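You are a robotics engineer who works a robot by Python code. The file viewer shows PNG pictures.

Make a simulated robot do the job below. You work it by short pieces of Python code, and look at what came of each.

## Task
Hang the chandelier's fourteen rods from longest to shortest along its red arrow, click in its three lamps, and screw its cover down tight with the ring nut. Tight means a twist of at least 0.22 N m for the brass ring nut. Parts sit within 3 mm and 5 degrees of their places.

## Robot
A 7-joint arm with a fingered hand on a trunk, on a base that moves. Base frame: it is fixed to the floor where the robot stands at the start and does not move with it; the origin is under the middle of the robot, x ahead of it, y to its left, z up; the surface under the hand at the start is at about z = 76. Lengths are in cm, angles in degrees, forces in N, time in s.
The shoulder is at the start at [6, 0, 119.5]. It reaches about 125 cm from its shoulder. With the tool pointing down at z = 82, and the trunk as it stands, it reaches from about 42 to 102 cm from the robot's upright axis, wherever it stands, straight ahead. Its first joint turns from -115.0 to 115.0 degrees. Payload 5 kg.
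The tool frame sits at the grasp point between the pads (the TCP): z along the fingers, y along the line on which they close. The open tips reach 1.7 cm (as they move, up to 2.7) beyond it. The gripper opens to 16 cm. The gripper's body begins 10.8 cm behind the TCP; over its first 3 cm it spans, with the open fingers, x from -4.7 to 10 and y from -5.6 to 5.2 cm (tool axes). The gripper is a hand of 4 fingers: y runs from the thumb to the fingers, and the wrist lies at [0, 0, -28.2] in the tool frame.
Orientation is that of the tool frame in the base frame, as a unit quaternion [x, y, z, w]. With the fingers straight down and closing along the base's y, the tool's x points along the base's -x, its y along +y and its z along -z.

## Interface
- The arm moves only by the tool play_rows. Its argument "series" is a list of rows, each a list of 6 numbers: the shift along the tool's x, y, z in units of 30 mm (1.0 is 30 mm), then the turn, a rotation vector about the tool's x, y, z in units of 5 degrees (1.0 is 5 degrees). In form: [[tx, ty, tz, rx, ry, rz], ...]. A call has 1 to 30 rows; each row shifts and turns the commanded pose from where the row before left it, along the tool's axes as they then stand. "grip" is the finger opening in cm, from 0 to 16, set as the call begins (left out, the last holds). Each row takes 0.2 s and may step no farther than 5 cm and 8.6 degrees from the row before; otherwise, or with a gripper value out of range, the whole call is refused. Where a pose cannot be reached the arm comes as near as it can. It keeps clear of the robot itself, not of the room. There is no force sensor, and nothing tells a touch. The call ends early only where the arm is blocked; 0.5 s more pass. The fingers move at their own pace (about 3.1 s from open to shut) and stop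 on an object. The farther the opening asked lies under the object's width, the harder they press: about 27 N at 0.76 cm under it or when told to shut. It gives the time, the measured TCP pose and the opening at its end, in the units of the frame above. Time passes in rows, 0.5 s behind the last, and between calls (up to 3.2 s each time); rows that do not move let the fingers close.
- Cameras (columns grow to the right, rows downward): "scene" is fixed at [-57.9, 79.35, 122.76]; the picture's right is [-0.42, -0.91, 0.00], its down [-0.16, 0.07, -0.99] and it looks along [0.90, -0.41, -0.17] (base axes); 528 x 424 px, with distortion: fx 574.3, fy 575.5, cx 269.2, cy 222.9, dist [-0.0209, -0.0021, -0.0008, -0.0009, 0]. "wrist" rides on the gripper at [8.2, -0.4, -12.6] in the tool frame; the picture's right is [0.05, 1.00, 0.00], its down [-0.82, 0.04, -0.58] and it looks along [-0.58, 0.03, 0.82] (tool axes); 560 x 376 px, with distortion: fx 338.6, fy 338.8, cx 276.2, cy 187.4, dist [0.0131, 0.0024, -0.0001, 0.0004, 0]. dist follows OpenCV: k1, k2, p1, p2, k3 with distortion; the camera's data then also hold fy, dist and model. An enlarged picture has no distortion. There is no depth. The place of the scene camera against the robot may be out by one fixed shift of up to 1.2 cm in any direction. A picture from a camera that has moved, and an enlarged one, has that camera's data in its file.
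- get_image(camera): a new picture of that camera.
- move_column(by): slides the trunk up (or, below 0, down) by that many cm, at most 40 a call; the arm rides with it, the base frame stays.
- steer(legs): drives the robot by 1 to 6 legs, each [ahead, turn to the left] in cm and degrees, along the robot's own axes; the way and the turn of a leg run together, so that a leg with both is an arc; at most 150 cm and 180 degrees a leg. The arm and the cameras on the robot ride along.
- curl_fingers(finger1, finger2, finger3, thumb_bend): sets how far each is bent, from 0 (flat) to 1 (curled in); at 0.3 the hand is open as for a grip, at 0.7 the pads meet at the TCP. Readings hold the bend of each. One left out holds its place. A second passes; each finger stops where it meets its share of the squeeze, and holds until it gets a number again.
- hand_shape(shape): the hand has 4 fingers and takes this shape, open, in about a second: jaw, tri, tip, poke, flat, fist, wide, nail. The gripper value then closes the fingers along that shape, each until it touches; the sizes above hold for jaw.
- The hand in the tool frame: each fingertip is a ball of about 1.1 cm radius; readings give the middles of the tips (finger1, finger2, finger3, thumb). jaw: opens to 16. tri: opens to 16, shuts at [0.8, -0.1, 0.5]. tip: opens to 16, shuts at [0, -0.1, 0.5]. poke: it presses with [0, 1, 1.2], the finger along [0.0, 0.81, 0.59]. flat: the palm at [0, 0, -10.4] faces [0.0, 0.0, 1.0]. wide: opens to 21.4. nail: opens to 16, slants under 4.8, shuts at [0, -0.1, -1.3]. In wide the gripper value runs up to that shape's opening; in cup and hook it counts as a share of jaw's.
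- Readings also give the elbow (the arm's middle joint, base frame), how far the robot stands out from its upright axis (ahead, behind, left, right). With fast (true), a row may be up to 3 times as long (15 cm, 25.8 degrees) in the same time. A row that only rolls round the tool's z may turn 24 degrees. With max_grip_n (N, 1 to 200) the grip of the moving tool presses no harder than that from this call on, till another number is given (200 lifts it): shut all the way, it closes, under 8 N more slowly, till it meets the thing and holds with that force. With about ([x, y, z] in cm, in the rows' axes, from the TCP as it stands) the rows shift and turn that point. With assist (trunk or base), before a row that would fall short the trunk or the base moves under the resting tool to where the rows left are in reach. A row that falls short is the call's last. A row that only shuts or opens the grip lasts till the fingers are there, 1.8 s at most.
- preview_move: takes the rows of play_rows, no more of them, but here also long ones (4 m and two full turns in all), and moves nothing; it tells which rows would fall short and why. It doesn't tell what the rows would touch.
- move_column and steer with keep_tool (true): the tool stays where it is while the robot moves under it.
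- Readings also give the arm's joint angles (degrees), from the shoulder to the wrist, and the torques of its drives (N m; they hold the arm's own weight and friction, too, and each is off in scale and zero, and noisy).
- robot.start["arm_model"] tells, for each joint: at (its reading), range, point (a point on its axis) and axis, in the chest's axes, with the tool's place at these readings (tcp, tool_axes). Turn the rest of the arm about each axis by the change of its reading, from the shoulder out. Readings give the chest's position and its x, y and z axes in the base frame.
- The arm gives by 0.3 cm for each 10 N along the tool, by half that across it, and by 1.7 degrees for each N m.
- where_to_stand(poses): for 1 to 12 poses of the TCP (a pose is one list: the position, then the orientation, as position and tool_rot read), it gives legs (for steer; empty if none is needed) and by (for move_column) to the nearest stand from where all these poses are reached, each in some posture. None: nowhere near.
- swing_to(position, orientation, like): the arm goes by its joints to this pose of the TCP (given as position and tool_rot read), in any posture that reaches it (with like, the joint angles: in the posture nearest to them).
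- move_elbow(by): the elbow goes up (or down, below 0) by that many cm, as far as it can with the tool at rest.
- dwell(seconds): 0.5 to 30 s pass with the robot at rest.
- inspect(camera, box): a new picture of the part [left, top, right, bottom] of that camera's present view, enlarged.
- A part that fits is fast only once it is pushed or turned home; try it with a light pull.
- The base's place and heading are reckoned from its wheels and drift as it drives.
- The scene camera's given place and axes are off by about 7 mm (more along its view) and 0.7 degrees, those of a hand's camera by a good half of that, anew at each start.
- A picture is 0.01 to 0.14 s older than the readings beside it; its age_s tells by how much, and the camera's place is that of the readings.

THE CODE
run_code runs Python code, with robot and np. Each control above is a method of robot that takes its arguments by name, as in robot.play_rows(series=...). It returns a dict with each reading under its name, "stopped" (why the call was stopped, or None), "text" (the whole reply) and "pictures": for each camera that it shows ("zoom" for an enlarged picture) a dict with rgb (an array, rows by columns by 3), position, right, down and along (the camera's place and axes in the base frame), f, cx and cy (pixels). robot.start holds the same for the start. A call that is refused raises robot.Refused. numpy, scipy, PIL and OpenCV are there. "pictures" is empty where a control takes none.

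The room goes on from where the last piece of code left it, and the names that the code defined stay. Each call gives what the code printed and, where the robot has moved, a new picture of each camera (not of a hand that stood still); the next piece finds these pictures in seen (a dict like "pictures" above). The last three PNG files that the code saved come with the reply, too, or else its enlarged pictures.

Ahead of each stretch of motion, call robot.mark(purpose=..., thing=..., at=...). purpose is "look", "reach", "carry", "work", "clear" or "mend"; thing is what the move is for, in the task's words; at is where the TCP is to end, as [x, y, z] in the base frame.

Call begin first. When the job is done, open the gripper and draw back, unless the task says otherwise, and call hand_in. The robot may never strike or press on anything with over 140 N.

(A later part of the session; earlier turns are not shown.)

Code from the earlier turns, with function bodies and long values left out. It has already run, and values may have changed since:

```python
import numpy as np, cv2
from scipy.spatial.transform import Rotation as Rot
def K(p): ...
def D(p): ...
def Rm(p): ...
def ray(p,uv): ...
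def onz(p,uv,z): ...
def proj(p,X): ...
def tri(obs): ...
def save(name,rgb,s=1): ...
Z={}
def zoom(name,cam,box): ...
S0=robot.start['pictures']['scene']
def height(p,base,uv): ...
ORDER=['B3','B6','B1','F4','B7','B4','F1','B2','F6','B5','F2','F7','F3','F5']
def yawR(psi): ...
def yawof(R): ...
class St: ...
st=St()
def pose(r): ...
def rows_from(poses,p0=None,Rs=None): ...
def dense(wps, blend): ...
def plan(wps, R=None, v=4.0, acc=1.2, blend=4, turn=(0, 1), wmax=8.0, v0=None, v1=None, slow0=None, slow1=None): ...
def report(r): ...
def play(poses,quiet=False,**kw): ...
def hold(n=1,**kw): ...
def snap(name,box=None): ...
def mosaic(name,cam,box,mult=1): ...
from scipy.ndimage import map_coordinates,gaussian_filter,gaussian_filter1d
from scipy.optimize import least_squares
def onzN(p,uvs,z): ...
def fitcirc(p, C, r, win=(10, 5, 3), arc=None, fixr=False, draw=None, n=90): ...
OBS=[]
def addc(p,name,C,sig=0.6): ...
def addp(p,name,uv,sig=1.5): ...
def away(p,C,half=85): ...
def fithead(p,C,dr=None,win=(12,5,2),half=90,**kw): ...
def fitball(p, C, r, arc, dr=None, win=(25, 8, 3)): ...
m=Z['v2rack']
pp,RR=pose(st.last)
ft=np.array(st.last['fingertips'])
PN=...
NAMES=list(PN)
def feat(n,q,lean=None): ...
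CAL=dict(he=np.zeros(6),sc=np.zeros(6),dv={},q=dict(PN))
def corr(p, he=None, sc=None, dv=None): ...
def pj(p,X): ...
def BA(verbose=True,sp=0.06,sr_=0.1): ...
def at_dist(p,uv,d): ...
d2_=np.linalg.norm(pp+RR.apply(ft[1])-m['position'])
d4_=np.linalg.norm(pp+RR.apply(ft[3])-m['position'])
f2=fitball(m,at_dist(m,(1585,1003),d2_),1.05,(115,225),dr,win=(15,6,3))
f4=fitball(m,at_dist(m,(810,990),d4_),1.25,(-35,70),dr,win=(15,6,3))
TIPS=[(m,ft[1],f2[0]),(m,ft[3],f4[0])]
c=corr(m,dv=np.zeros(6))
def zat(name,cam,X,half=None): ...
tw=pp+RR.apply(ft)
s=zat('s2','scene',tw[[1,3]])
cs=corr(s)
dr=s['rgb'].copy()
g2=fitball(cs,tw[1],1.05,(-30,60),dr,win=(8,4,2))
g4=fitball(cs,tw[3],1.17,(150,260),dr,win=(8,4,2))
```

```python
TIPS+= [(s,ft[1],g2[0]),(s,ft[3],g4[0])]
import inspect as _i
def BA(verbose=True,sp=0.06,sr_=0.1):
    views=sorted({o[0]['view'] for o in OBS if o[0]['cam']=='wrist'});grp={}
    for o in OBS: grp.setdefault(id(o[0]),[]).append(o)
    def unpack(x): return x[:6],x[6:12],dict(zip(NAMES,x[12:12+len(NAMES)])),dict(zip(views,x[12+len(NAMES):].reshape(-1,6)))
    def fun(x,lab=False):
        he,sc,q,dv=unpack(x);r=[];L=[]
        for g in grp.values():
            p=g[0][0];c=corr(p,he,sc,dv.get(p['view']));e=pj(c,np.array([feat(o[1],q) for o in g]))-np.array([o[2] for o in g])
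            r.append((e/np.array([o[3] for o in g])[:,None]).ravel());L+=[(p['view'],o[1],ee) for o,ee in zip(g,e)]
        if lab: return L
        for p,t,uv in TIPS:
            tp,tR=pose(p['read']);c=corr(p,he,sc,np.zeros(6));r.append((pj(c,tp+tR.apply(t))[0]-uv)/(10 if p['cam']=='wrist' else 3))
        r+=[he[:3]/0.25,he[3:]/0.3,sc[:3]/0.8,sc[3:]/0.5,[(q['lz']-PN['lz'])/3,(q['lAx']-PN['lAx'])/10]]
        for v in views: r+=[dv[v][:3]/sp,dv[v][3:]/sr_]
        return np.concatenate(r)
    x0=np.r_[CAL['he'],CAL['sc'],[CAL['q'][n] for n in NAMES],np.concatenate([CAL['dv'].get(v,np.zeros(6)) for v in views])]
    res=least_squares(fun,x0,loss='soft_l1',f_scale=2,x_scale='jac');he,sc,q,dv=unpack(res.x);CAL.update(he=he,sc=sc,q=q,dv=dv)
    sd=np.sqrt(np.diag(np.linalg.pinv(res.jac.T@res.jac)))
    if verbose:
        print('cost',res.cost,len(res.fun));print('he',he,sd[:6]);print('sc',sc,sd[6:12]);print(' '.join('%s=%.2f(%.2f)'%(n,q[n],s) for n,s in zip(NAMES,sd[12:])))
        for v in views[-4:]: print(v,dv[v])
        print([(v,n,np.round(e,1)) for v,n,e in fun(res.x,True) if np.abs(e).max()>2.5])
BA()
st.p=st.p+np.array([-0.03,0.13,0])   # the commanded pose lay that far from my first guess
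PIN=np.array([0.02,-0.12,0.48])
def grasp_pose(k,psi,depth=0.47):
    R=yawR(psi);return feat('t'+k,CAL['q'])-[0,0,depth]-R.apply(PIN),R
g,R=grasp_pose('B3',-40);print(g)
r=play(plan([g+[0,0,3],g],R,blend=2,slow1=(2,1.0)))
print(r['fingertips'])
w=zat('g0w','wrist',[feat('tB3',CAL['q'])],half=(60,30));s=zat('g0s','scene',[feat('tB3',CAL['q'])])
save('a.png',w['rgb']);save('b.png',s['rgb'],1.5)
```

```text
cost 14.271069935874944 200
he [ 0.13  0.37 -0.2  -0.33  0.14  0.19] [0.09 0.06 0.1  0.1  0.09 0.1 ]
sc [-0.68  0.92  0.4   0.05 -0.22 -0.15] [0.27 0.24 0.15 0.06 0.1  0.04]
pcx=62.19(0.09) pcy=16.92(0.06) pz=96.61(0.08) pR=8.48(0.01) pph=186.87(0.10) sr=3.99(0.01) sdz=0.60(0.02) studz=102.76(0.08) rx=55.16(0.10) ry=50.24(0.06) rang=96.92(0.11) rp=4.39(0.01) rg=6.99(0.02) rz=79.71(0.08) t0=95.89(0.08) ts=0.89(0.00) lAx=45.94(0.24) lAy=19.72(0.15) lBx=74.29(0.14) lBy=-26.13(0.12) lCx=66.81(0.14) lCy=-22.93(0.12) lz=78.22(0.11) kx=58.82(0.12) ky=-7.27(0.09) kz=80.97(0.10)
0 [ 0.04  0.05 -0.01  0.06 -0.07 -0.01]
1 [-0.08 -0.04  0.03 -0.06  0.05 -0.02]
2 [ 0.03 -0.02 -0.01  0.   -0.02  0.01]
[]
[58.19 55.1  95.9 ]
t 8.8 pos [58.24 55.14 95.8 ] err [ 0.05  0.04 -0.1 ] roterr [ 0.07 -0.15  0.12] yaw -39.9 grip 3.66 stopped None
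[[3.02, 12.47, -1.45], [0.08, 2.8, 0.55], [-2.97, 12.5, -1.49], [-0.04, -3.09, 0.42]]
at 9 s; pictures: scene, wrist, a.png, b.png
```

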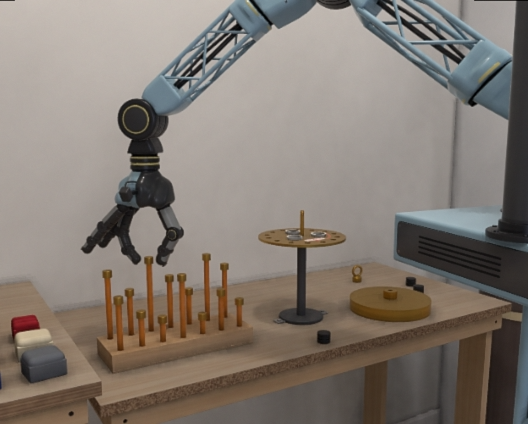

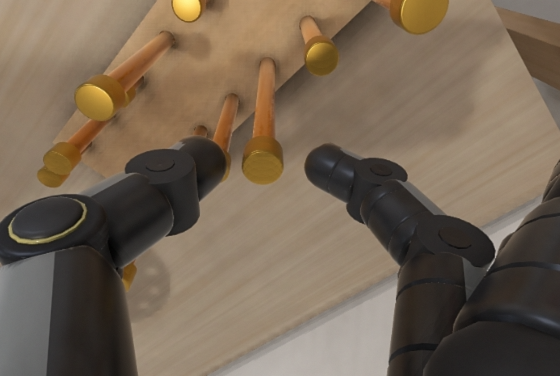

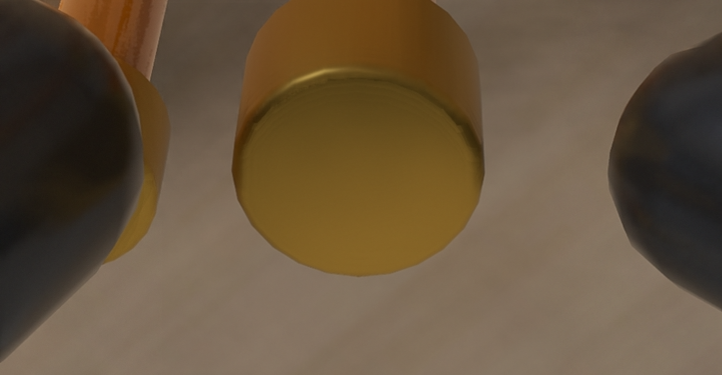

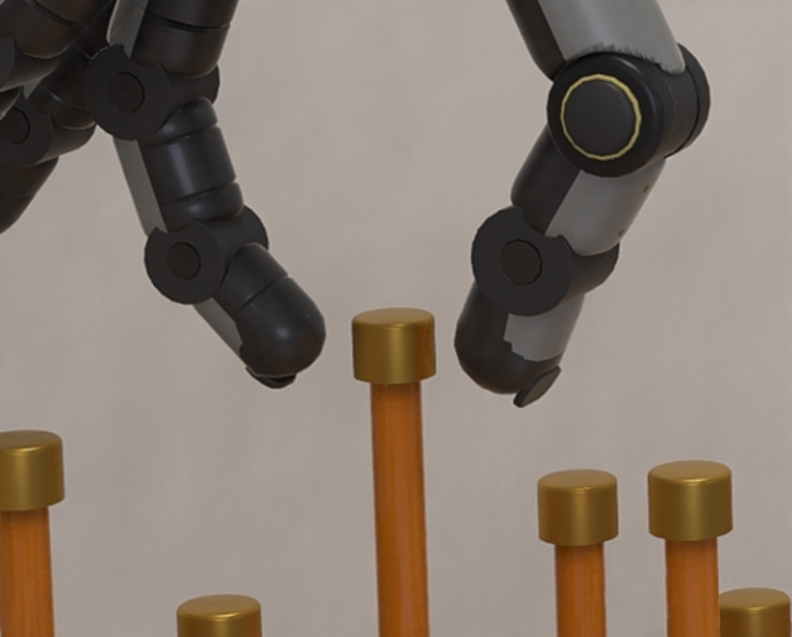

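```python
def tool(X,read=None):
    tp,tR=pose(read or st.last);return tR.inv().apply(np.array(X)-tp)
cw=corr(w);c=fithead(cw,feat('eB3',CAL['q']),win=(20,6,2));print(c,tool(c[0]));OBS.append((w,'eB3',pj(cw,c[0])[0],1.5))
w2=zat('g0w2','wrist',[feat('tF4',CAL['q'])]);cw=corr(w2);c=fithead(cw,feat('eF4',CAL['q']),win=(20,6,2));print(c);OBS.append((w2,'eF4',pj(cw,c[0])[0],1.5))
w2=zat('g0w3','wrist',[feat('tB2',CAL['q'])]);cw=corr(w2);c=fithead(cw,feat('eB2',CAL['q']),win=(20,6,2));print(c);OBS.append((w2,'eB2',pj(cw,c[0])[0],1.5))
BA()
r=hold(1,grip=0,max_grip_n=10);print(r['text'])
w=zat('g1w','wrist',[feat('tB3',CAL['q'])],half=(60,30));s=zat('g1s','scene',[feat('tB3',CAL['q'])])
save('a.png',w['rgb']);save('b.png',s['rgb'],1.5)
```

```text
(array([58.  , 55.03, 95.79]), np.float64(0.9314765609562081), 0.2415415108605329, 1.0) [ 0.11 -0.23  0.01]
(array([51.62, 49.85, 93.11]), np.float64(0.9339357732838414), 0.24718247379058128, 1.0)
(array([57.47, 59.37, 89.53]), np.float64(0.9333895696630655), 0.22715879875103173, 1.0)
cost 15.092604623361995 212
he [ 0.15  0.37 -0.22 -0.33  0.15  0.17] [0.08 0.06 0.09 0.09 0.08 0.09]
sc [-0.78  0.88  0.41  0.05 -0.25 -0.15] [0.24 0.22 0.15 0.06 0.1  0.04]
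pcx=62.16(0.09) pcy=16.92(0.06) pz=96.62(0.08) pR=8.48(0.01) pph=186.90(0.09) sr=3.99(0.01) sdz=0.60(0.02) studz=102.77(0.08) rx=55.11(0.08) ry=50.25(0.06) rang=96.95(0.10) rp=4.39(0.01) rg=6.99(0.02) rz=79.71(0.08) t0=95.90(0.08) ts=0.90(0.00) lAx=45.90(0.24) lAy=19.71(0.15) lBx=74.30(0.14) lBy=-26.15(0.12) lCx=66.81(0.14) lCy=-22.94(0.12) lz=78.22(0.11) kx=58.81(0.12) ky=-7.28(0.09) kz=80.97(0.10)
0 [ 0.04  0.05 -0.01  0.06 -0.08 -0.01]
1 [-0.09 -0.04  0.02 -0.06  0.06 -0.01]
2 [ 0.   -0.02 -0.03  0.02 -0.01  0.01]
3 [ 0.03  0.    0.03 -0.01 -0.02 -0.  ]
[]
t 10.6 pos [58.26 55.14 95.78] err [ 0.07  0.04 -0.12] roterr [ 0.18 -0.19  0.12] yaw -39.9 grip 1.46 stopped None
time_s: 10.6
position: [58.26, 55.14, 95.78]
tool_rot: [0.341, 0.94, 0.002, 0.001]
grip_width: 1.46
shape: tip
bend: [0.13, 0.67, 0.13, 0.66]
fingertips: [[3.08, 11.28, -0.43], [-0.08, 1.56, 0.62], [-3.07, 11.15, -0.45], [0.06, -2.0, 0.43]]
joint angles: [-37.2, 46.2, 14.2, 86.3, -13.5, 49.0, 6.0]
joint torques: [-0.92, -43.81, 2.57, -17.81, 0.49, -0.11, 0.28]
elbow: [36.43, 24.57, 151.04]
joints allow a turn about the tool's z of: [210.0, -210.0]
trunk travel left (down, up): [-55.0, 44.0]
robot x, y, heading: [-0.04, 0.23, -0.1]
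stands out: [69.5, 31.0, 67.4, 35.0]
chest position: [-0.0, 0.01, 119.52]
chest axes: [[1.0, 0.0, -0.0001], [0.0, 1.0, -0.0003], [0.0001, 0.0003, 1.0]]
at 11 s; pictures: scene, wrist, a.png, b.png
```

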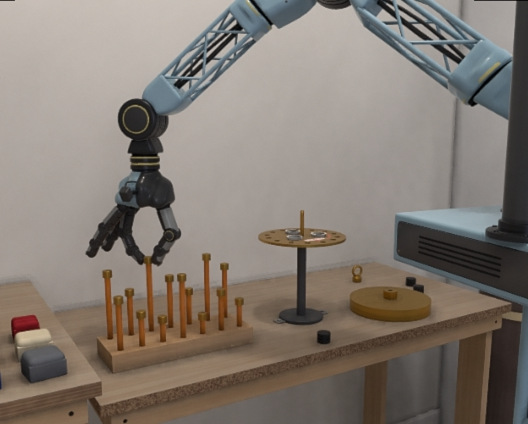

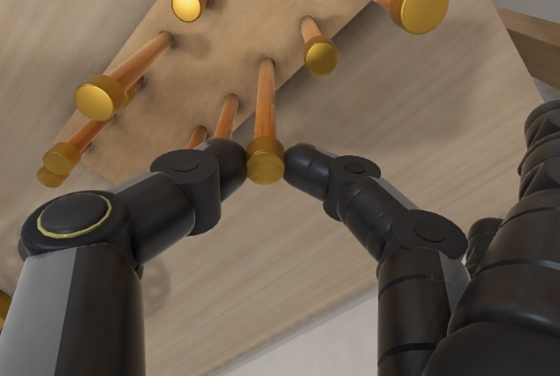

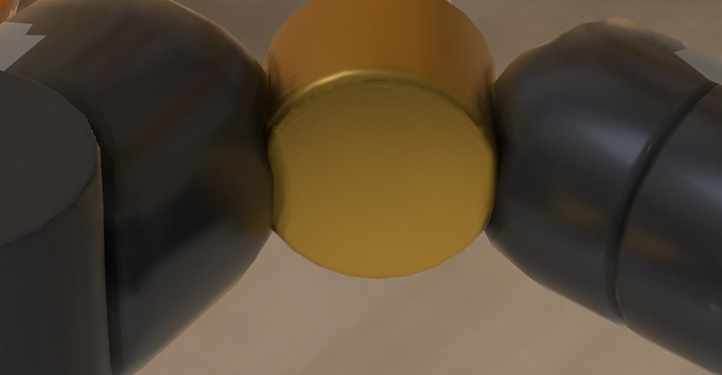

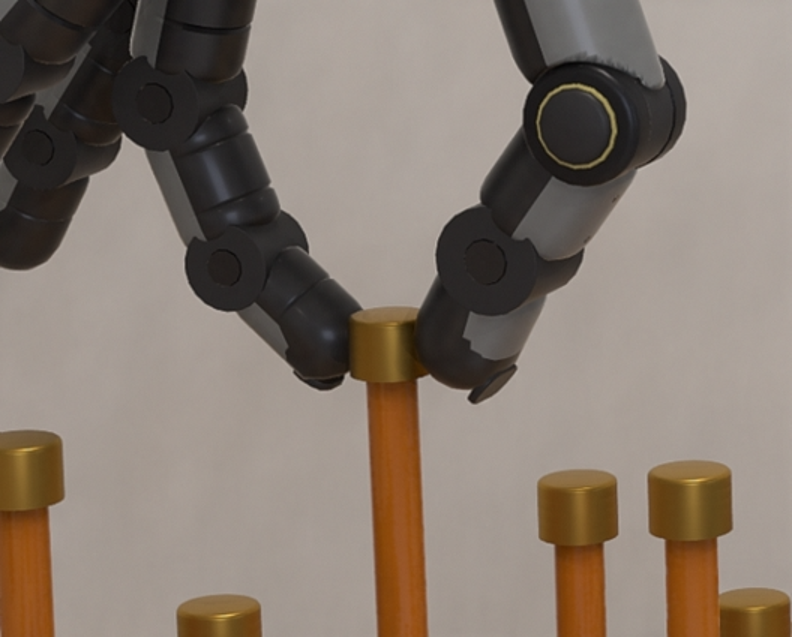

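```python
def hole(k): return feat('h%d'%k,CAL['q'])
R=yawR(-40);Lg=19.8
hv=hole(0)+[0,0,1.2+Lg]-R.apply([0.1,-0.1,0]);top=99.5+Lg
robot.mark(purpose='carry',thing='longest rod',at=list(hv-[0,0,Lg-0.9]))
p0=st.p.copy()
ps=plan([[p0[0],p0[1],top],[hv[0],hv[1],top],hv],R,blend=[4,1.5],slow0=(3.5,1.2))
print(len(ps),robot.preview_move(series=rows_from(ps[:30]))['text'][:60])
r=play(ps);print(r['fingertips'])
tip=hole(0)+[0,0,1.5]
w=zat('h0w','wrist',[tip,st.p],half=(46,25));s=zat('h0s','scene',[tip,st.p],half=(30,15))
save('a.png',w['rgb']);save('b.png',s['rgb'])
```

```text
21 every row is in reach
fingertips at the last pose, as now be
t 15.2 pos [ 53.78  15.99 117.53] err [-0.1   0.08 -0.09] roterr [-0.03  0.25  0.12] yaw -39.9 grip 1.45 stopped None
[[3.01, 9.43, 0.51], [-0.08, 1.56, 0.62], [-2.96, 9.52, 0.51], [0.06, -2.0, 0.43]]
at 15 s; pictures: scene, wrist, a.png, b.png
```

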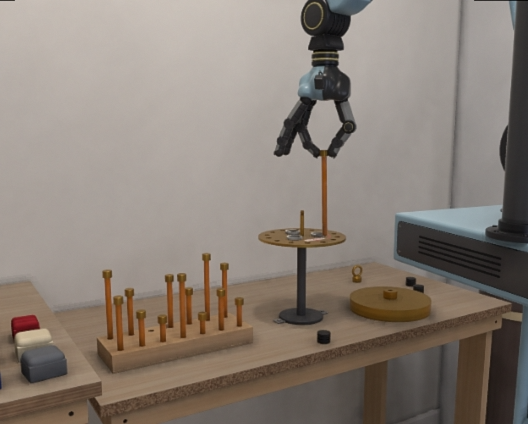

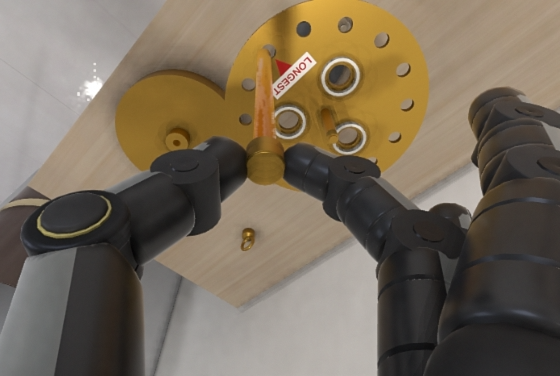

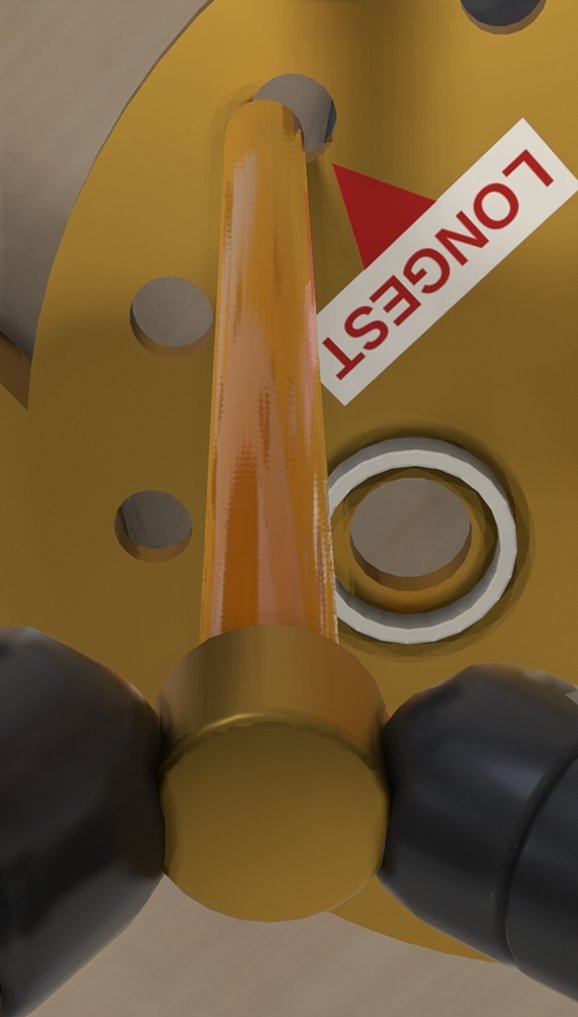

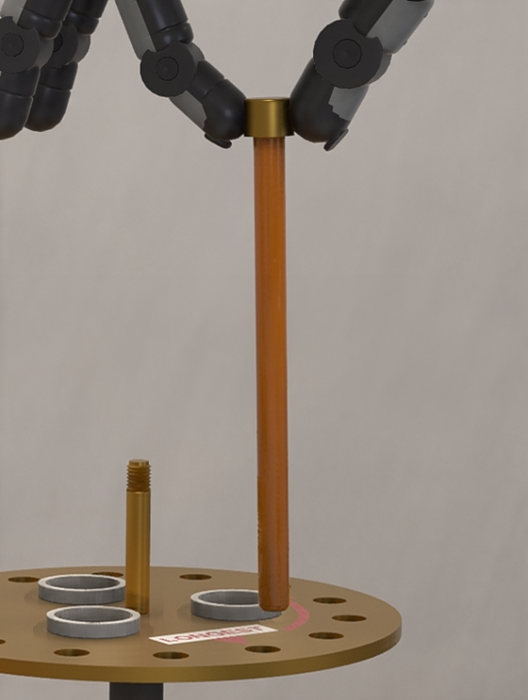

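```python
print(st.last['bend'])
w=zat('h0w2','wrist',[hole(0)],half=(30,20));s=zat('h0s2','scene',[hole(0)+[0,0,1]],half=(20,15))
save('a.png',w['rgb'][40:260,170:400],4);save('b.png',s['rgb'][120:320,160:380],4)
def plateview(name,skip=(),dr=True):
    q=CAL['q'];pts=np.array([hole(k) for k in range(14)])
    p=dict(robot.get_image(camera='wrist')['pictures']['wrist'],cam='wrist',view=len(st.log),read=st.last)
    uv=proj(corr(p),pts);good=[]
    for k in range(14):
        if k in skip or not(8<uv[k,0]<552 and 8<uv[k,1]<135): continue
        z=mosaic('tmp','wrist',[uv[k,0]-5,uv[k,1]-5,uv[k,0]+5,uv[k,1]+5]);cz=corr(z)
        c=fitcirc(cz,pts[k],0.69,win=(14,5,2),fixr=True)
        ok=c[3]>0.85 and np.linalg.norm(c[0]-pts[k])<0.4
        if ok: OBS.append((z,'h%d'%k,pj(cz,c[0])[0],0.7));good.append((k,np.round(c[0]-pts[k],2)[:2]))
    return good
print(plateview('h0',skip=(0,)))
BA()
```

```text
[0.26, 0.67, 0.26, 0.66]
[(1, array([-0.17, -0.03])), (2, array([-0.16, -0.03])), (9, array([-0.18, -0.01])), (10, array([-0.18, -0.01])), (11, array([-0.18, -0.01])), (12, array([-0.18, -0.02])), (13, array([-0.18, -0.02]))]
cost 17.362612869480365 232
he [ 0.18  0.38 -0.24 -0.34  0.13  0.22] [0.08 0.05 0.09 0.09 0.08 0.08]
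sc [-0.85  1.01  0.43  0.06 -0.21 -0.14] [0.22 0.21 0.15 0.06 0.09 0.04]
pcx=62.11(0.08) pcy=16.92(0.06) pz=96.63(0.07) pR=8.49(0.01) pph=186.86(0.08) sr=4.00(0.01) sdz=0.60(0.02) studz=102.79(0.08) rx=55.08(0.08) ry=50.28(0.06) rang=96.89(0.10) rp=4.39(0.01) rg=6.99(0.02) rz=79.72(0.08) t0=95.91(0.08) ts=0.90(0.00) lAx=45.84(0.23) lAy=19.74(0.15) lBx=74.21(0.13) lBy=-26.16(0.11) lCx=66.72(0.13) lCy=-22.95(0.11) lz=78.22(0.11) kx=58.73(0.10) ky=-7.28(0.08) kz=80.97(0.10)
1 [-0.13 -0.05  0.03 -0.07  0.06  0.  ]
2 [-0.01 -0.02 -0.03  0.01  0.01  0.01]
3 [ 0.02  0.01  0.03 -0.01 -0.01 -0.  ]
5 [ 0.09  0.   -0.02  0.01 -0.07 -0.04]
[]
at 15 s; pictures: a.png, b.png
```

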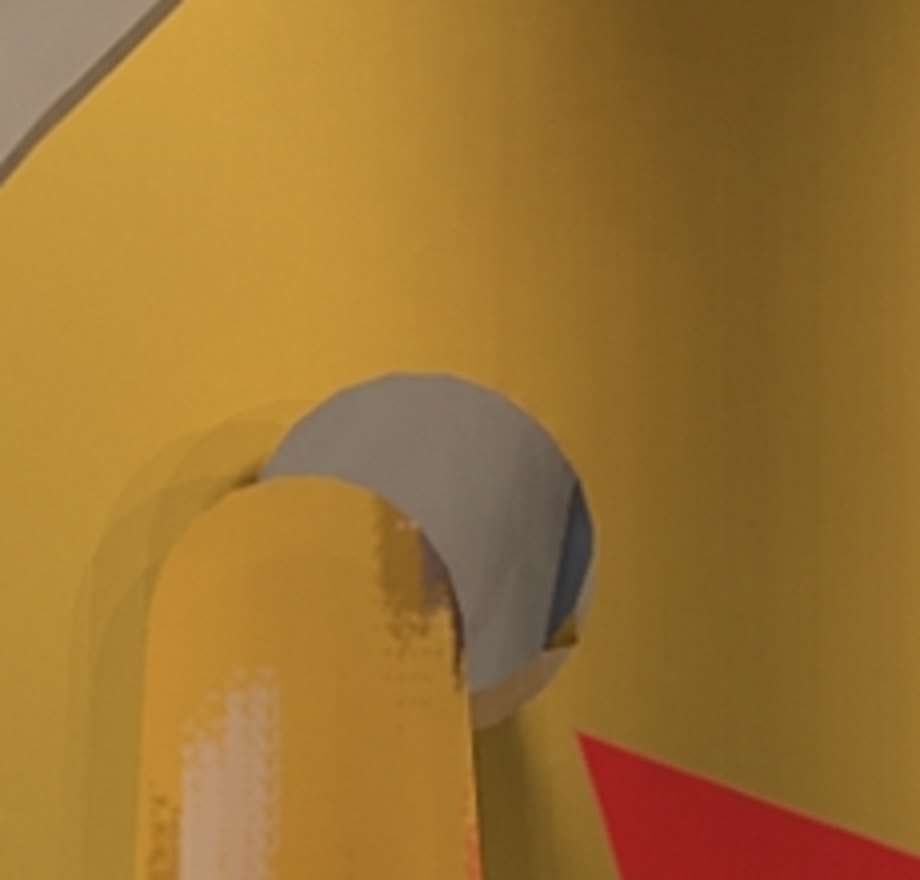

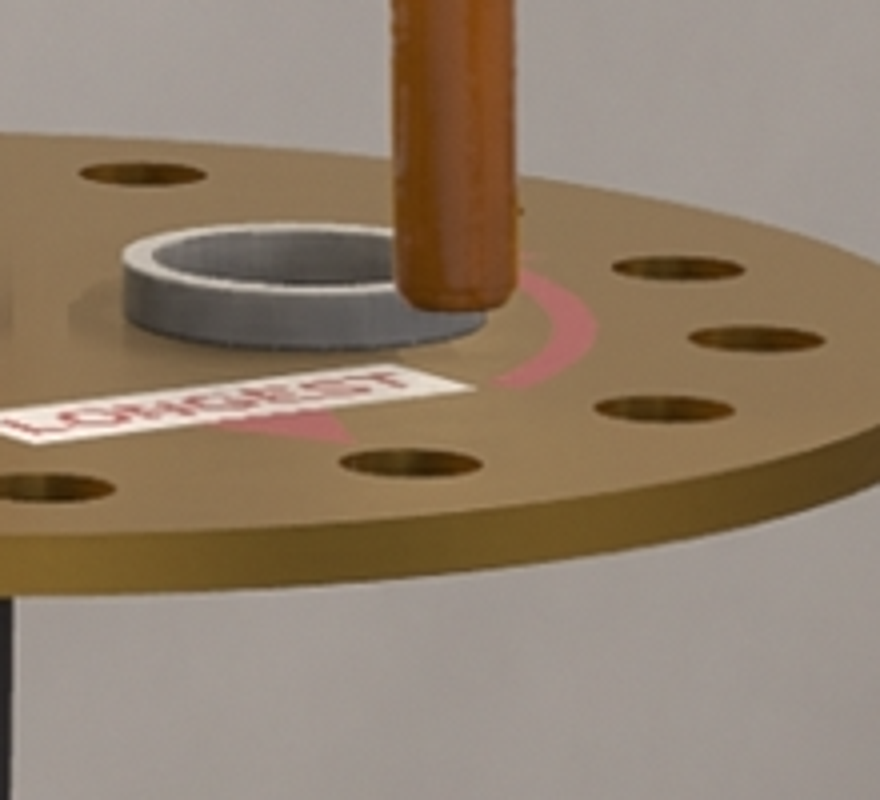

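```python
def basis(a):
    e1=np.cross(a,[0,1,0]);e1/=np.linalg.norm(e1);return e1,np.cross(a,e1)
TH=np.linspace(0,2*np.pi,96,endpoint=False)
def ring(C,a,r):
    e1,e2=basis(a);return C+r*(np.cos(TH)[:,None]*e1+np.sin(TH)[:,None]*e2)
def cap(T,a,r,fil): return np.vstack([ring(T+a*fil*(1-np.cos(t)),a,r-fil+fil*np.sin(t)) for t in np.linspace(0,np.pi/2,7)])
def edge_search(p,uv,nn,w,sm=4):
    img=p['rgb'].astype(np.float32);t=np.c_[-nn[:,1],nn[:,0]];s=np.arange(-w-3,w+3.01,0.25);P=uv[:,None]+s[None,:,None]*nn[:,None]
    prof=sum(np.stack([map_coordinates(img[...,c],[(P+k*t[:,None])[...,1],(P+k*t[:,None])[...,0]],order=1,mode='nearest') for c in range(3)],-1) for k in (-2,-1,0,1,2))/5
    g=np.linalg.norm(gaussian_filter1d(prof,sm,axis=1,order=1),axis=2)*4;g=g*np.exp(-0.5*(s/(1.2*w))**2)[None];g[:,np.abs(s)>w]=0
    j=g.argmax(1);E=P[np.arange(len(j)),j];ok=(g.max(1)>0.8)&(E[:,0]>2)&(E[:,1]>2)&(E[:,0]<img.shape[1]-3)&(E[:,1]<img.shape[0]-3)
    return E,ok,g.max(1)
def rod_outline(p,T,Hc,rr=0.6,fil=0.2,up=3.5):
    a=(Hc-T)/np.linalg.norm(Hc-T);items=[]
    d=pj(p,T)[0]-pj(p,T+a)[0];d/=np.linalg.norm(d);a0=np.arctan2(d[1],d[0])
    for t in np.linspace(-1.35,1.35,25): items.append((-1,np.array([np.cos(a0+t),np.sin(a0+t)])))
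    for h in np.linspace(0.4,up,14):
        for sg in (1,-1): items.append((h,sg*np.array([-d[1],d[0]])))
    return items
def rod_pts(p,T,Hc,items,rr=0.6,fil=0.2):
    a=(Hc-T)/np.linalg.norm(Hc-T);cp=pj(p,cap(T,a,rr,fil));base=ring(T,a,rr);out=[];ch={}
    for h,n in items:
        if h<0:P=cp
        else:
            if h not in ch: ch[h]=pj(p,base+a*h)
            P=ch[h]
        out.append(P[(P@n).argmax()])
    return np.array(out)
def fitrod(pics,T,Hc,wins=(0.25,0.12,0.05,0.04),up=3.5):
    T=np.array(T,float)
    for wcm in wins:
        data=[]
        for p in pics:
            sc=p['f']/((T-p['position'])@p['along']);items=rod_outline(p,T,Hc,up=up);nn=np.array([n for h,n in items]);uv=rod_pts(p,T,Hc,items)
            E,ok,g=edge_search(p,uv,nn,max(2,wcm*sc));data.append((p,items,nn,E,ok,sc))
        def fun(x): return np.concatenate([(((E-rod_pts(p,x,Hc,it))*nn).sum(1)/sc)[ok] for p,it,nn,E,ok,sc in data])
        res=least_squares(fun,T,loss='cauchy',f_scale=max(0.015,wcm/4),diff_step=1e-4);T=res.x
    return T,float((np.abs(res.fun)<0.03).sum()/sum(len(d[1]) for d in data))
def search_rod(pics,T,Hc,rng=(1.0,1.0,0.4),up=3.5):
    # coarse search over the tip's place by the edge strength along the outline
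    sc_={}
    G=[]
    for p in pics:
        im=p['rgb'].astype(np.float32);s=0.035*p['f']/((T-p['position'])@p['along'])
        gx=np.stack([gaussian_filter(im[...,c],s,order=(0,1)) for c in range(3)],-1)*s;gy=np.stack([gaussian_filter(im[...,c],s,order=(1,0)) for c in range(3)],-1)*s
        it=rod_outline(p,T,Hc,up=up);uv=rod_pts(p,T,Hc,it);J=np.stack([(rod_pts(p,T+0.2*e,Hc,it)-uv)/0.2 for e in np.eye(3)],-1)
        G.append((gx,gy,np.array([n for h,n in it]),uv,J))
    dd=np.stack(np.meshgrid(*[np.arange(-r,r+1e-6,0.05) for r in rng],indexing='ij'),-1).reshape(-1,3);tot=np.zeros(len(dd))
    for gx,gy,nn,uv,J in G:
        P=np.rint(uv[None]+np.einsum('nij,mj->mni',J,dd)).astype(int);x=np.clip(P[...,0],0,gx.shape[1]-1);y=np.clip(P[...,1],0,gx.shape[0]-1)
        g=np.linalg.norm(gx[y,x]*nn[None,:,0,None]+gy[y,x]*nn[None,:,1,None],axis=2);tot+=np.minimum(g,4).mean(1)
    return T+dd[tot.argmax()]
def draw_rod(p,T,Hc,k=None,up=3.5):
    dr=p['rgb'].copy()
    for q in rod_pts(p,T,Hc,rod_outline(p,T,Hc,up=up)): cv2.circle(dr,(int(round(q[0])),int(round(q[1]))),1,(0,255,0),-1)
    if k is not None:
        for q in pj(p,ring(hole(k),np.array([0,0,1.]),0.69))[::4]: cv2.circle(dr,(int(round(q[0])),int(round(q[1]))),1,(0,255,255),-1)
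    return dr
def truepose():
    tp,tR=pose(st.last);dv=CAL['dv'].get(len(st.log),np.zeros(6));return tp+dv[:3],Rot.from_rotvec(dv[3:],degrees=True)*tR
def measure_head(name):
    tp,tR=truepose();C=tp+tR.apply([0.05,-0.12,0.05]);w=zat(name,'wrist',[C],half=(30,28));cw=corr(w)
    c=fitcirc(cw,C,0.94,win=(25,8,2),arc=away(cw,C,50),fixr=True);return c[0]+[0,0,0.1],c[3]
def side(*ims,h=420):
    return np.hstack([cv2.resize(i,(int(i.shape[1]*h/i.shape[0]),h),interpolation=cv2.INTER_CUBIC) for i in ims])
Hc,qh=measure_head('hd');tp,tR=truepose();print('head',Hc,qh,tR.inv().apply(Hc-tp))
pics=[corr(Z['h0w2']),corr(Z['h0s2'])]
T0=search_rod(pics,Hc-[0,0,19.4],Hc);print(T0)
T,qq=fitrod(pics,T0,Hc,wins=(0.1,0.05,0.04));print('tip',T,qq,'L',np.linalg.norm(Hc-T),'off',T-hole(0),'tip in tool',tR.inv().apply(T-tp))
save('a.png',side(*[draw_rod(p,T,Hc,0) for p in pics],h=600))
```

```text
head [ 53.68  16.08 117.56] 1.0 [ 0.2  -0.06 -0.05]
[53.33 15.63 98.21]
tip [53.34 15.66 98.22] 0.9245283018867925 L 19.349600266278994 off [-0.34 -0.25  1.59] tip in tool [ 0.15 -0.55 19.29]
at 15 s; pictures: a.png
```

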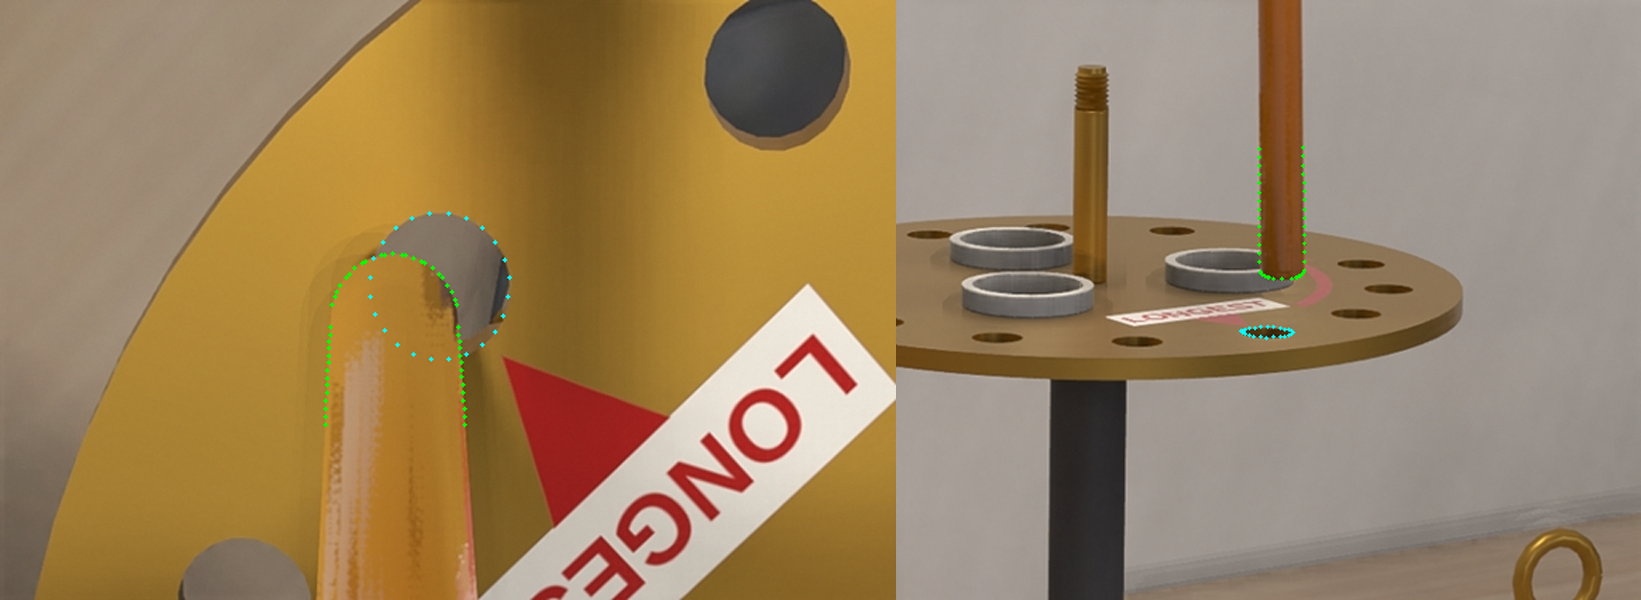

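```python
def on_axis(k,T,Hc,h):
    # TCP command that puts the rod's axis through hole k with the tip h above the plate
    a=(Hc-T)/np.linalg.norm(Hc-T);return st.p+(hole(k)+a*h/a[2]-T),a
robot.mark(purpose='carry',thing='longest rod',at=list(hole(0)+[0,0,2.1]))
p1,a=on_axis(0,T,Hc,0.4);d=p1-st.p
r=play(plan([st.p+[d[0],d[1],d[2]*0.6],p1],v=0.7,blend=0.5))
def check_tip(k,Tg,name='c',skip=(),rng=(0.5,0.5,0.3),up=3.5,ba=True):
    good=plateview(name,skip=tuple(range(k+1))+tuple(skip))
    if ba: BA(False)
    Hc,qh=measure_head(name+'hd')
    w=zat(name+'w','wrist',[Tg,Tg+[0,0,2]],half=(30,15));s=zat(name+'s','scene',[Tg+[0,0,1]],half=(20,15));pics=[corr(w),corr(s)]
    T0=search_rod(pics,Tg,Hc,rng,up=up);T,qq=fitrod(pics,T0,Hc,wins=(0.1,0.05,0.04),up=up);tp,tR=truepose()
    a=(Hc-T)/np.linalg.norm(Hc-T);X=T-a*(T[2]-hole(k)[2])/a[2]
    print('holes',len(good),'head(tool)',tR.inv().apply(Hc-tp),'q %.2f %.2f'%(qh,qq),'L %.2f'%np.linalg.norm(Hc-T),'tip(tool)',tR.inv().apply(T-tp),'tip-hole',T-hole(k),'axis miss',(X-hole(k))[:2],'true-cmd',tp-st.p)
    save('a.png',side(*[draw_rod(p,T,Hc,k,up) for p in pics],h=450))
    return T,Hc,qq
T,Hc,qq=check_tip(0,T+d)
```

```text
t 16.2 pos [ 54.22  16.23 116.29] err [-0.01  0.07 -0.13] roterr [0.04 0.11 0.12] yaw -39.9 grip 1.45 stopped None
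holes 7 head(tool) [ 0.11 -0.1  -0.05] q 0.98 0.86 L 19.27 tip(tool) [ 0.09 -0.64 19.21] tip-hole [ 0.09 -0.08  0.41] axis miss [ 0.08 -0.09] true-cmd [ 0.02  0.08 -0.17]
at 16 s; pictures: scene, wrist, a.png
```

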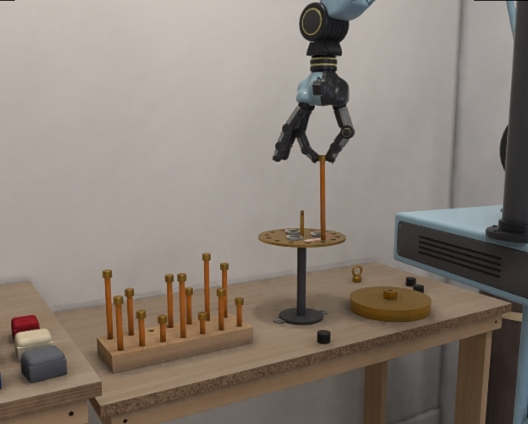

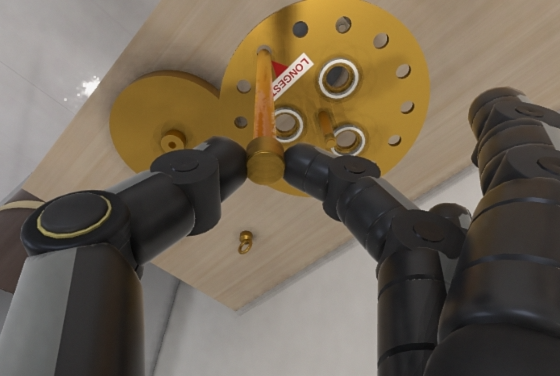

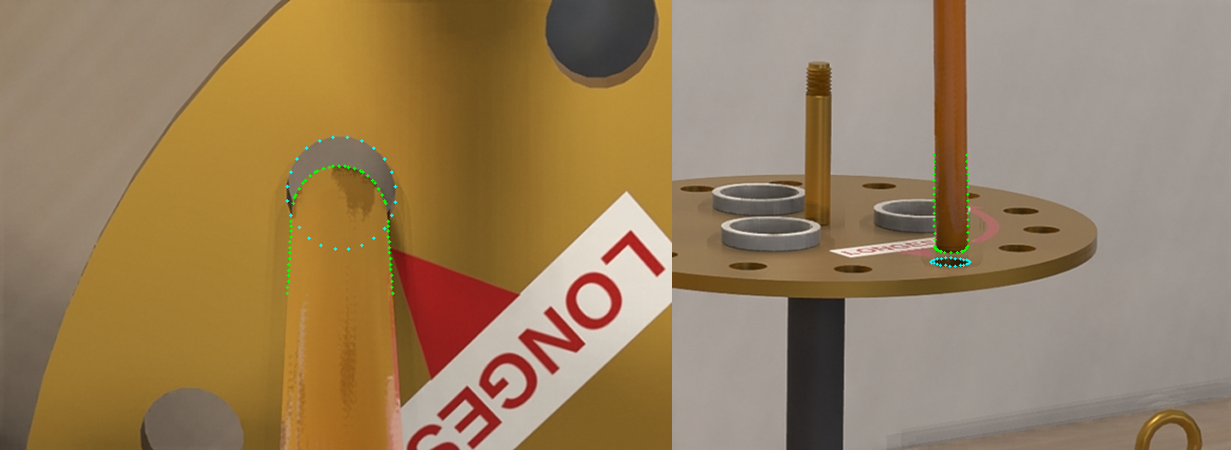

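```python
def insert(k,T,Hc,gap=2.2,v=3.5):
    tp,tR=truepose();h=T[2]-hole(k)[2];p1,a=on_axis(k,T,Hc,min(0.25,h-0.1))
    dz=(hole(k)[2]+gap)-(tp[2]+p1[2]-st.p[2]);p2=p1+a*dz/a[2]
    d=p1-st.p;wps=[p1,p2] if h<0.7 else [st.p+[d[0],d[1],d[2]*0.55],p1,p2]
    return plan(wps,v=v,blend=0.3,slow0=(np.linalg.norm(d)+0.9,0.55),slow1=(0.8,0.6),v0=0.2)
r=play(insert(0,T,Hc));print(r['fingertips'])
s=zat('s','scene',[hole(0)+[0,0,2]],half=(44,30));save('a.png',s['rgb'],1.6)
```

```text
t 18.8 pos [53.79 15.93 98.97] err [-0.04  0.04 -0.03] roterr [-0.03  0.25  0.12] yaw -39.9 grip 1.45 stopped None
[[3.01, 9.43, 0.51], [-0.08, 1.56, 0.62], [-2.96, 9.52, 0.51], [0.06, -2.0, 0.43]]
at 19 s; pictures: scene, wrist, a.png
```

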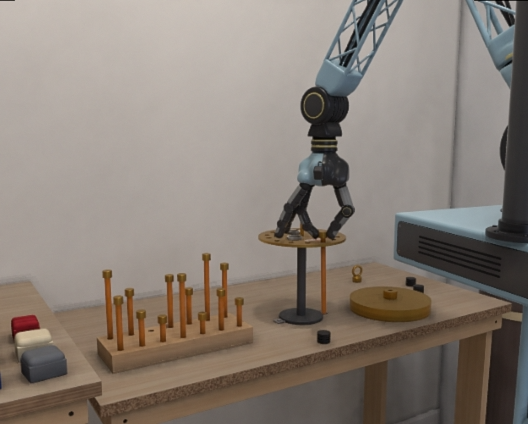

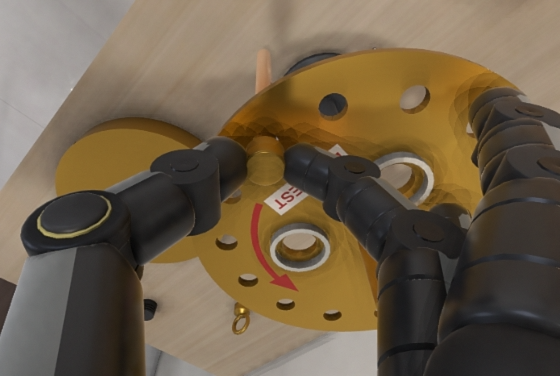

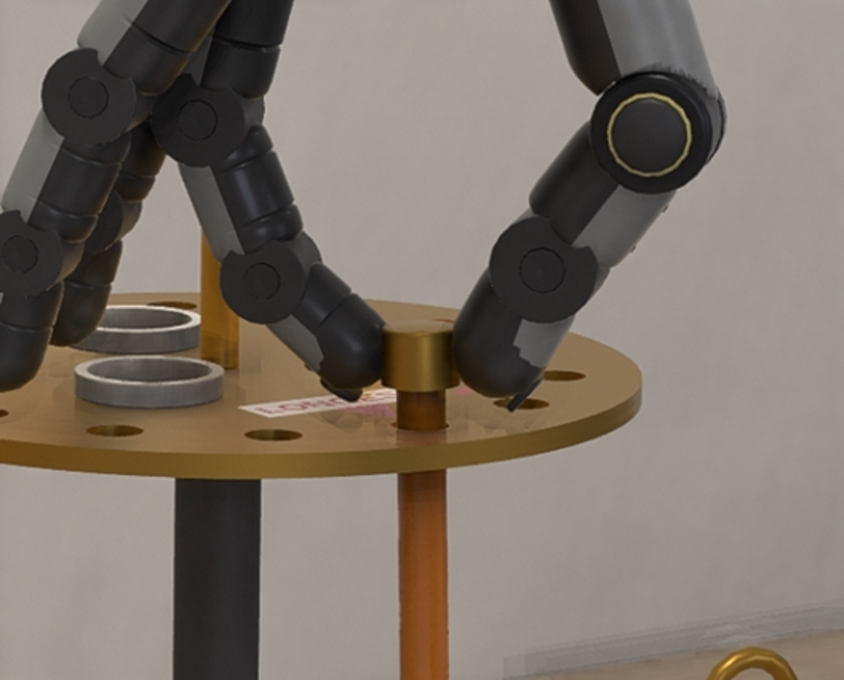

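```python
def chain(x,pts,r=1.25,rt=1.1):
    out=[]
    for (a,b) in zip(pts[:-1],pts[1:]):
        for t in np.linspace(0,1,6): out.append([x,a[0]+(b[0]-a[0])*t,a[1]+(b[1]-a[1])*t,r if (a is not pts[0] or t>0.6) else rt])
    return out
def handmodel(op=3.2,idle=(0.02,0.15,0.27)):
    o=(op-1.46)/2;S=[]
    S+=chain(0,[(1.56+o,0.6),(3.6+o*0.85,-1.4),(5.3+o*0.5,-5.2),(3.5,-10.4)])+[[dx,1.56+o+dy,dz,0.3] for dx in(-0.45,0.45) for dy,dz in((-0.1,1.7),(0.7,1.35))]
    S+=chain(0,[(-2.0-o,0.43),(-3.4-o*0.8,-1.8),(-5.4-o*0.4,-5.1),(-2.5,-10.4)],1.45,1.22)+[[dx,-2.0-o-dy,dz,0.3] for dx in(-0.5,0.5) for dy,dz in((0.3,1.75),(1.0,1.1))]
    I={0.02:[(12.45,-1.45),(10.6,-3.5),(7.9,-6.3),(3.5,-10.4)],0.15:[(11.1,-0.35),(9.9,-2.9),(7.6,-6.1),(3.5,-10.4)],0.27:[(9.45,0.51),(9.1,-2.3),(7.3,-6.0),(3.5,-10.4)]}
    for b in idle:
        for x in(-3,3): S+=chain(x,I[b])+[[x,I[b][0][0]+0.9,I[b][0][1]+0.95,0.45]]
    for x in(-2.5,0,2.5):
        for y in(-3,0,3): S.append([x,y,-13,2.8])
    S+=[[8.2,-0.4,-13.2,2.5],[6,-0.4,-14,2],[0,0,-18,5],[0,0,-24,5]]
    return np.array(S)
HM=handmodel()
def obstacles(hung,inrack,plate=True,lamps=()):
    q=CAL['q'];O=[('stud',q['pcx'],q['pcy'],0.5,q['pz'],q['studz'])]
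    for j in range(3):
        c=feat('sock%d'%j,q);O.append(('ring%d'%j,c[0],c[1],1.85,q['pz'],c[2]+(2.0 if j in lamps else 0)))
    for k in hung:
        c=hole(k);O.append(('head%d'%k,c[0],c[1],1.0,c[2],c[2]+1.5));O.append(('rod%d'%k,c[0],c[1],0.7,c[2]-17.9+0.9*k,c[2]))
    for k in inrack:
        c=feat('t'+k,q);O.append((k,c[0],c[1],1.0,q['rz'],c[2]))
    if plate: O.append(('plate',q['pcx'],q['pcy'],10.6,q['pz']-0.6,q['pz']))
    return O
def clear(p,R,O,S=None):
    S=HM if S is None else S;X=p+R.apply(S[:,:3]);A=np.array([o[1:] for o in O])
    dr=np.linalg.norm(X[:,None,:2]-A[None,:,:2],axis=2)-A[None,:,2];dz=np.maximum(A[None,:,3]-X[:,None,2],X[:,None,2]-A[None,:,4])
    d=np.where((dr>0)|(dz>0),np.hypot(np.maximum(dr,0),np.maximum(dz,0)),np.maximum(dr,dz))-S[:,3:4]
    i,j=np.unravel_index(d.argmin(),d.shape);return d[i,j],O[j][0]
def ranges(vals,ok):
    out=[];s=None
    for v,o in list(zip(vals,ok))+[(vals[-1]+5,False)]:
        if o and s is None:s=v
        if not o and s is not None: out.append((int(s),int(v-5)));s=None
    return out
ys=np.arange(-230,95,5)
for k in range(1,14):
    O=obstacles(range(k),[],plate=False)
    c=[min(clear(hole(k)+[0,0,2.15+dz]-yawR(y).apply([0,-0.15,0]),yawR(y),O)[0] for dz in(0,1,2,4)) for y in ys]
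    O2=obstacles(range(k),ORDER[k+1:])
    c2=[min(clear(grasp_pose(ORDER[k],y)[0]+[0,0,dz],yawR(y),O2)[0] for dz in(0,2,4,6,8,10,12)) for y in ys]
    print(k,ORDER[k],'plate>.25',ranges(ys,np.array(c)>0.25),'>.5',ranges(ys,np.array(c)>0.5),'| rack>.7',ranges(ys,np.array(c2)>0.7))
```

```text
1 B6 plate>.25 [(-230, -205), (-115, -95), (60, 75)] >.5 [(-230, -210), (-110, -105), (65, 70)] | rack>.7 [(-230, -195), (-175, -170), (-150, -10), (5, 10), (45, 50), (75, 90)]
2 B1 plate>.25 [(-180, -175), (-90, -80), (85, 90)] >.5 [(-85, -85), (90, 90)] | rack>.7 [(-230, 90)]
3 F4 plate>.25 [(-230, -210), (-65, -65)] >.5 [(-230, -215)] | rack>.7 [(-230, 90)]
4 B7 plate>.25 [(-225, -125), (-40, -40), (25, 25)] >.5 [(-215, -150)] | rack>.7 [(-230, -225), (-125, -20), (5, 10), (30, 90)]
5 B4 plate>.25 [(-195, -100), (-15, 10), (40, 40)] >.5 [(-190, -105), (-10, 10)] | rack>.7 [(-230, -25), (5, 10), (40, 90)]
6 F1 plate>.25 [(-170, -160), (-95, -75), (10, 20)] >.5 [(-165, -165), (-90, -80), (15, 15)] | rack>.7 [(-230, -150), (-115, -115), (-80, 90)]
7 B2 plate>.25 [(-145, -125), (35, 45)] >.5 [(-140, -130), (40, 45)] | rack>.7 [(-230, 90)]
8 F6 plate>.25 [(-120, -70), (65, 65)] >.5 [(-115, -75)] | rack>.7 [(-230, -85), (-50, -50), (-20, -10), (5, 10), (20, 90)]
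9 B5 plate>.25 [(-210, -205), (-95, 5), (90, 90)] >.5 [(-90, -5)] | rack>.7 [(-215, -210), (-180, 90)]
10 F2 plate>.25 [(-230, -220), (-70, 30)] >.5 [(-230, -225), (-65, -50), (-15, 25)] | rack>.7 [(-230, -205), (-140, -30), (40, 90)]
11 F7 plate>.25 [(-45, -30), (40, 55)] >.5 [(-35, -35), (45, 50)] | rack>.7 [(-230, -200), (-110, -25), (5, 10), (40, 90)]
12 F3 plate>.25 [(-15, 10)] >.5 [(-10, 5)] | rack>.7 [(-230, -210), (-175, -175), (-140, 90)]
13 F5 plate>.25 [(35, 70)] >.5 [(40, 65)] | rack>.7 [(-230, 90)]
at 19 s; pictures: none, as the robot has not moved
```

```python
HM=handmodel(3.0)
for k,rng in ((1,range(-120,-90,3)),(2,range(-96,-70,3)),(3,range(-73,-50,3)),(4,range(-50,-25,3))):
    O=obstacles(range(k),[],plate=False)
    print(k,[(y,'%.2f %s'%min(clear(hole(k)+[0,0,2.15+dz]-yawR(y).apply([0,-0.15,0]),yawR(y),O) for dz in(0,1,2,4))) for y in rng])
YAW={1:-107,2:-85,3:-64,4:-40,5:-110,6:-85,7:-135,8:-95,9:-60,10:-55,11:-35,12:-3,13:50}
PIN=np.array([0.02,-0.1,0.5])
def pathclear(ps,O,S=None):
    prev=(st.p,st.R);c=[]
    for p,R in ps:
        for t in (0.5,1): c.append(clear(prev[0]+(p-prev[0])*t,R if t==1 else Rot.from_rotvec((R*prev[1].inv()).as_rotvec()*t)*prev[1],O,S))
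        prev=(p,R)
    return min(c)
def reach_plan(k,psi=None):
    g,R=grasp_pose(ORDER[k],YAW[k] if psi is None else psi,depth=0.42);g=g+[0,-0.05,0.05]
    zt=106.5;p0=st.p
    return plan([[p0[0],p0[1],zt],[g[0],g[1],max(zt-2,g[2]+8)],g],R,blend=[3,6],turn=(0.14,0.72),slow0=(1.5,1.2),slow1=(1.5,0.8)),g
r=play(plan([st.p-[0,0,0.2]],v=0.3))
robot.mark(purpose='clear',thing='longest rod',at=list(st.p+[0,0,7]))
r=hold(1,grip=3.0);print(r['fingertips'],r['bend'])
ps,g=reach_plan(1);print(len(ps),pathclear(ps,obstacles([],ORDER[2:],plate=False)),pathclear(ps[3:],obstacles([0],ORDER[2:])))
s=zat('s','scene',[hole(0)+[0,0,2]],half=(44,30));save('a.png',s['rgb'],1.6)
```

```text
1 [(-120, '0.25 head0'), (-117, '0.39 head0'), (-114, '0.53 head0'), (-111, '0.66 head0'), (-108, '0.69 ring0'), (-105, '0.59 ring0'), (-102, '0.50 ring0'), (-99, '0.43 ring0'), (-96, '0.38 ring0'), (-93, '0.34 ring0')]
2 [(-96, '0.18 head1'), (-93, '0.31 head1'), (-90, '0.45 head1'), (-87, '0.58 head1'), (-84, '0.64 ring0'), (-81, '0.49 ring0'), (-78, '0.30 ring1'), (-75, '-0.01 ring1'), (-72, '-0.36 ring1')]
3 [(-73, '0.06 head2'), (-70, '0.19 head2'), (-67, '0.32 head2'), (-64, '0.46 head2'), (-61, '0.21 ring1'), (-58, '-0.02 ring1'), (-55, '-0.21 ring1'), (-52, '-0.36 ring1')]
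4 [(-50, '-0.06 head3'), (-47, '0.07 head3'), (-44, '0.20 head3'), (-41, '0.34 head3'), (-38, '0.19 ring1'), (-35, '0.01 ring1'), (-32, '-0.06 ring1'), (-29, '-0.06 ring1'), (-26, '-0.06 ring1')]
t 19.2 pos [53.86 15.93 98.8 ] err [ 0.03  0.04 -0.  ] roterr [-0.03  0.25  0.12] yaw -39.9 grip 1.45 stopped None
t 20.8 pos [53.86 15.92 98.82] err [0.03 0.03 0.02] roterr [0.04 0.11 0.12] yaw -39.9 grip 2.96 stopped None
[[2.97, 12.02, -1.23], [0.03, 2.44, 0.58], [-3.02, 12.25, -1.46], [-0.1, -2.83, 0.36]] [0.03, 0.63, 0.03, 0.63]
18 (np.float64(0.613533748025612), 'ring2') (np.float64(2.4800239019153905), 'B7')
at 21 s; pictures: scene, wrist, a.png
```

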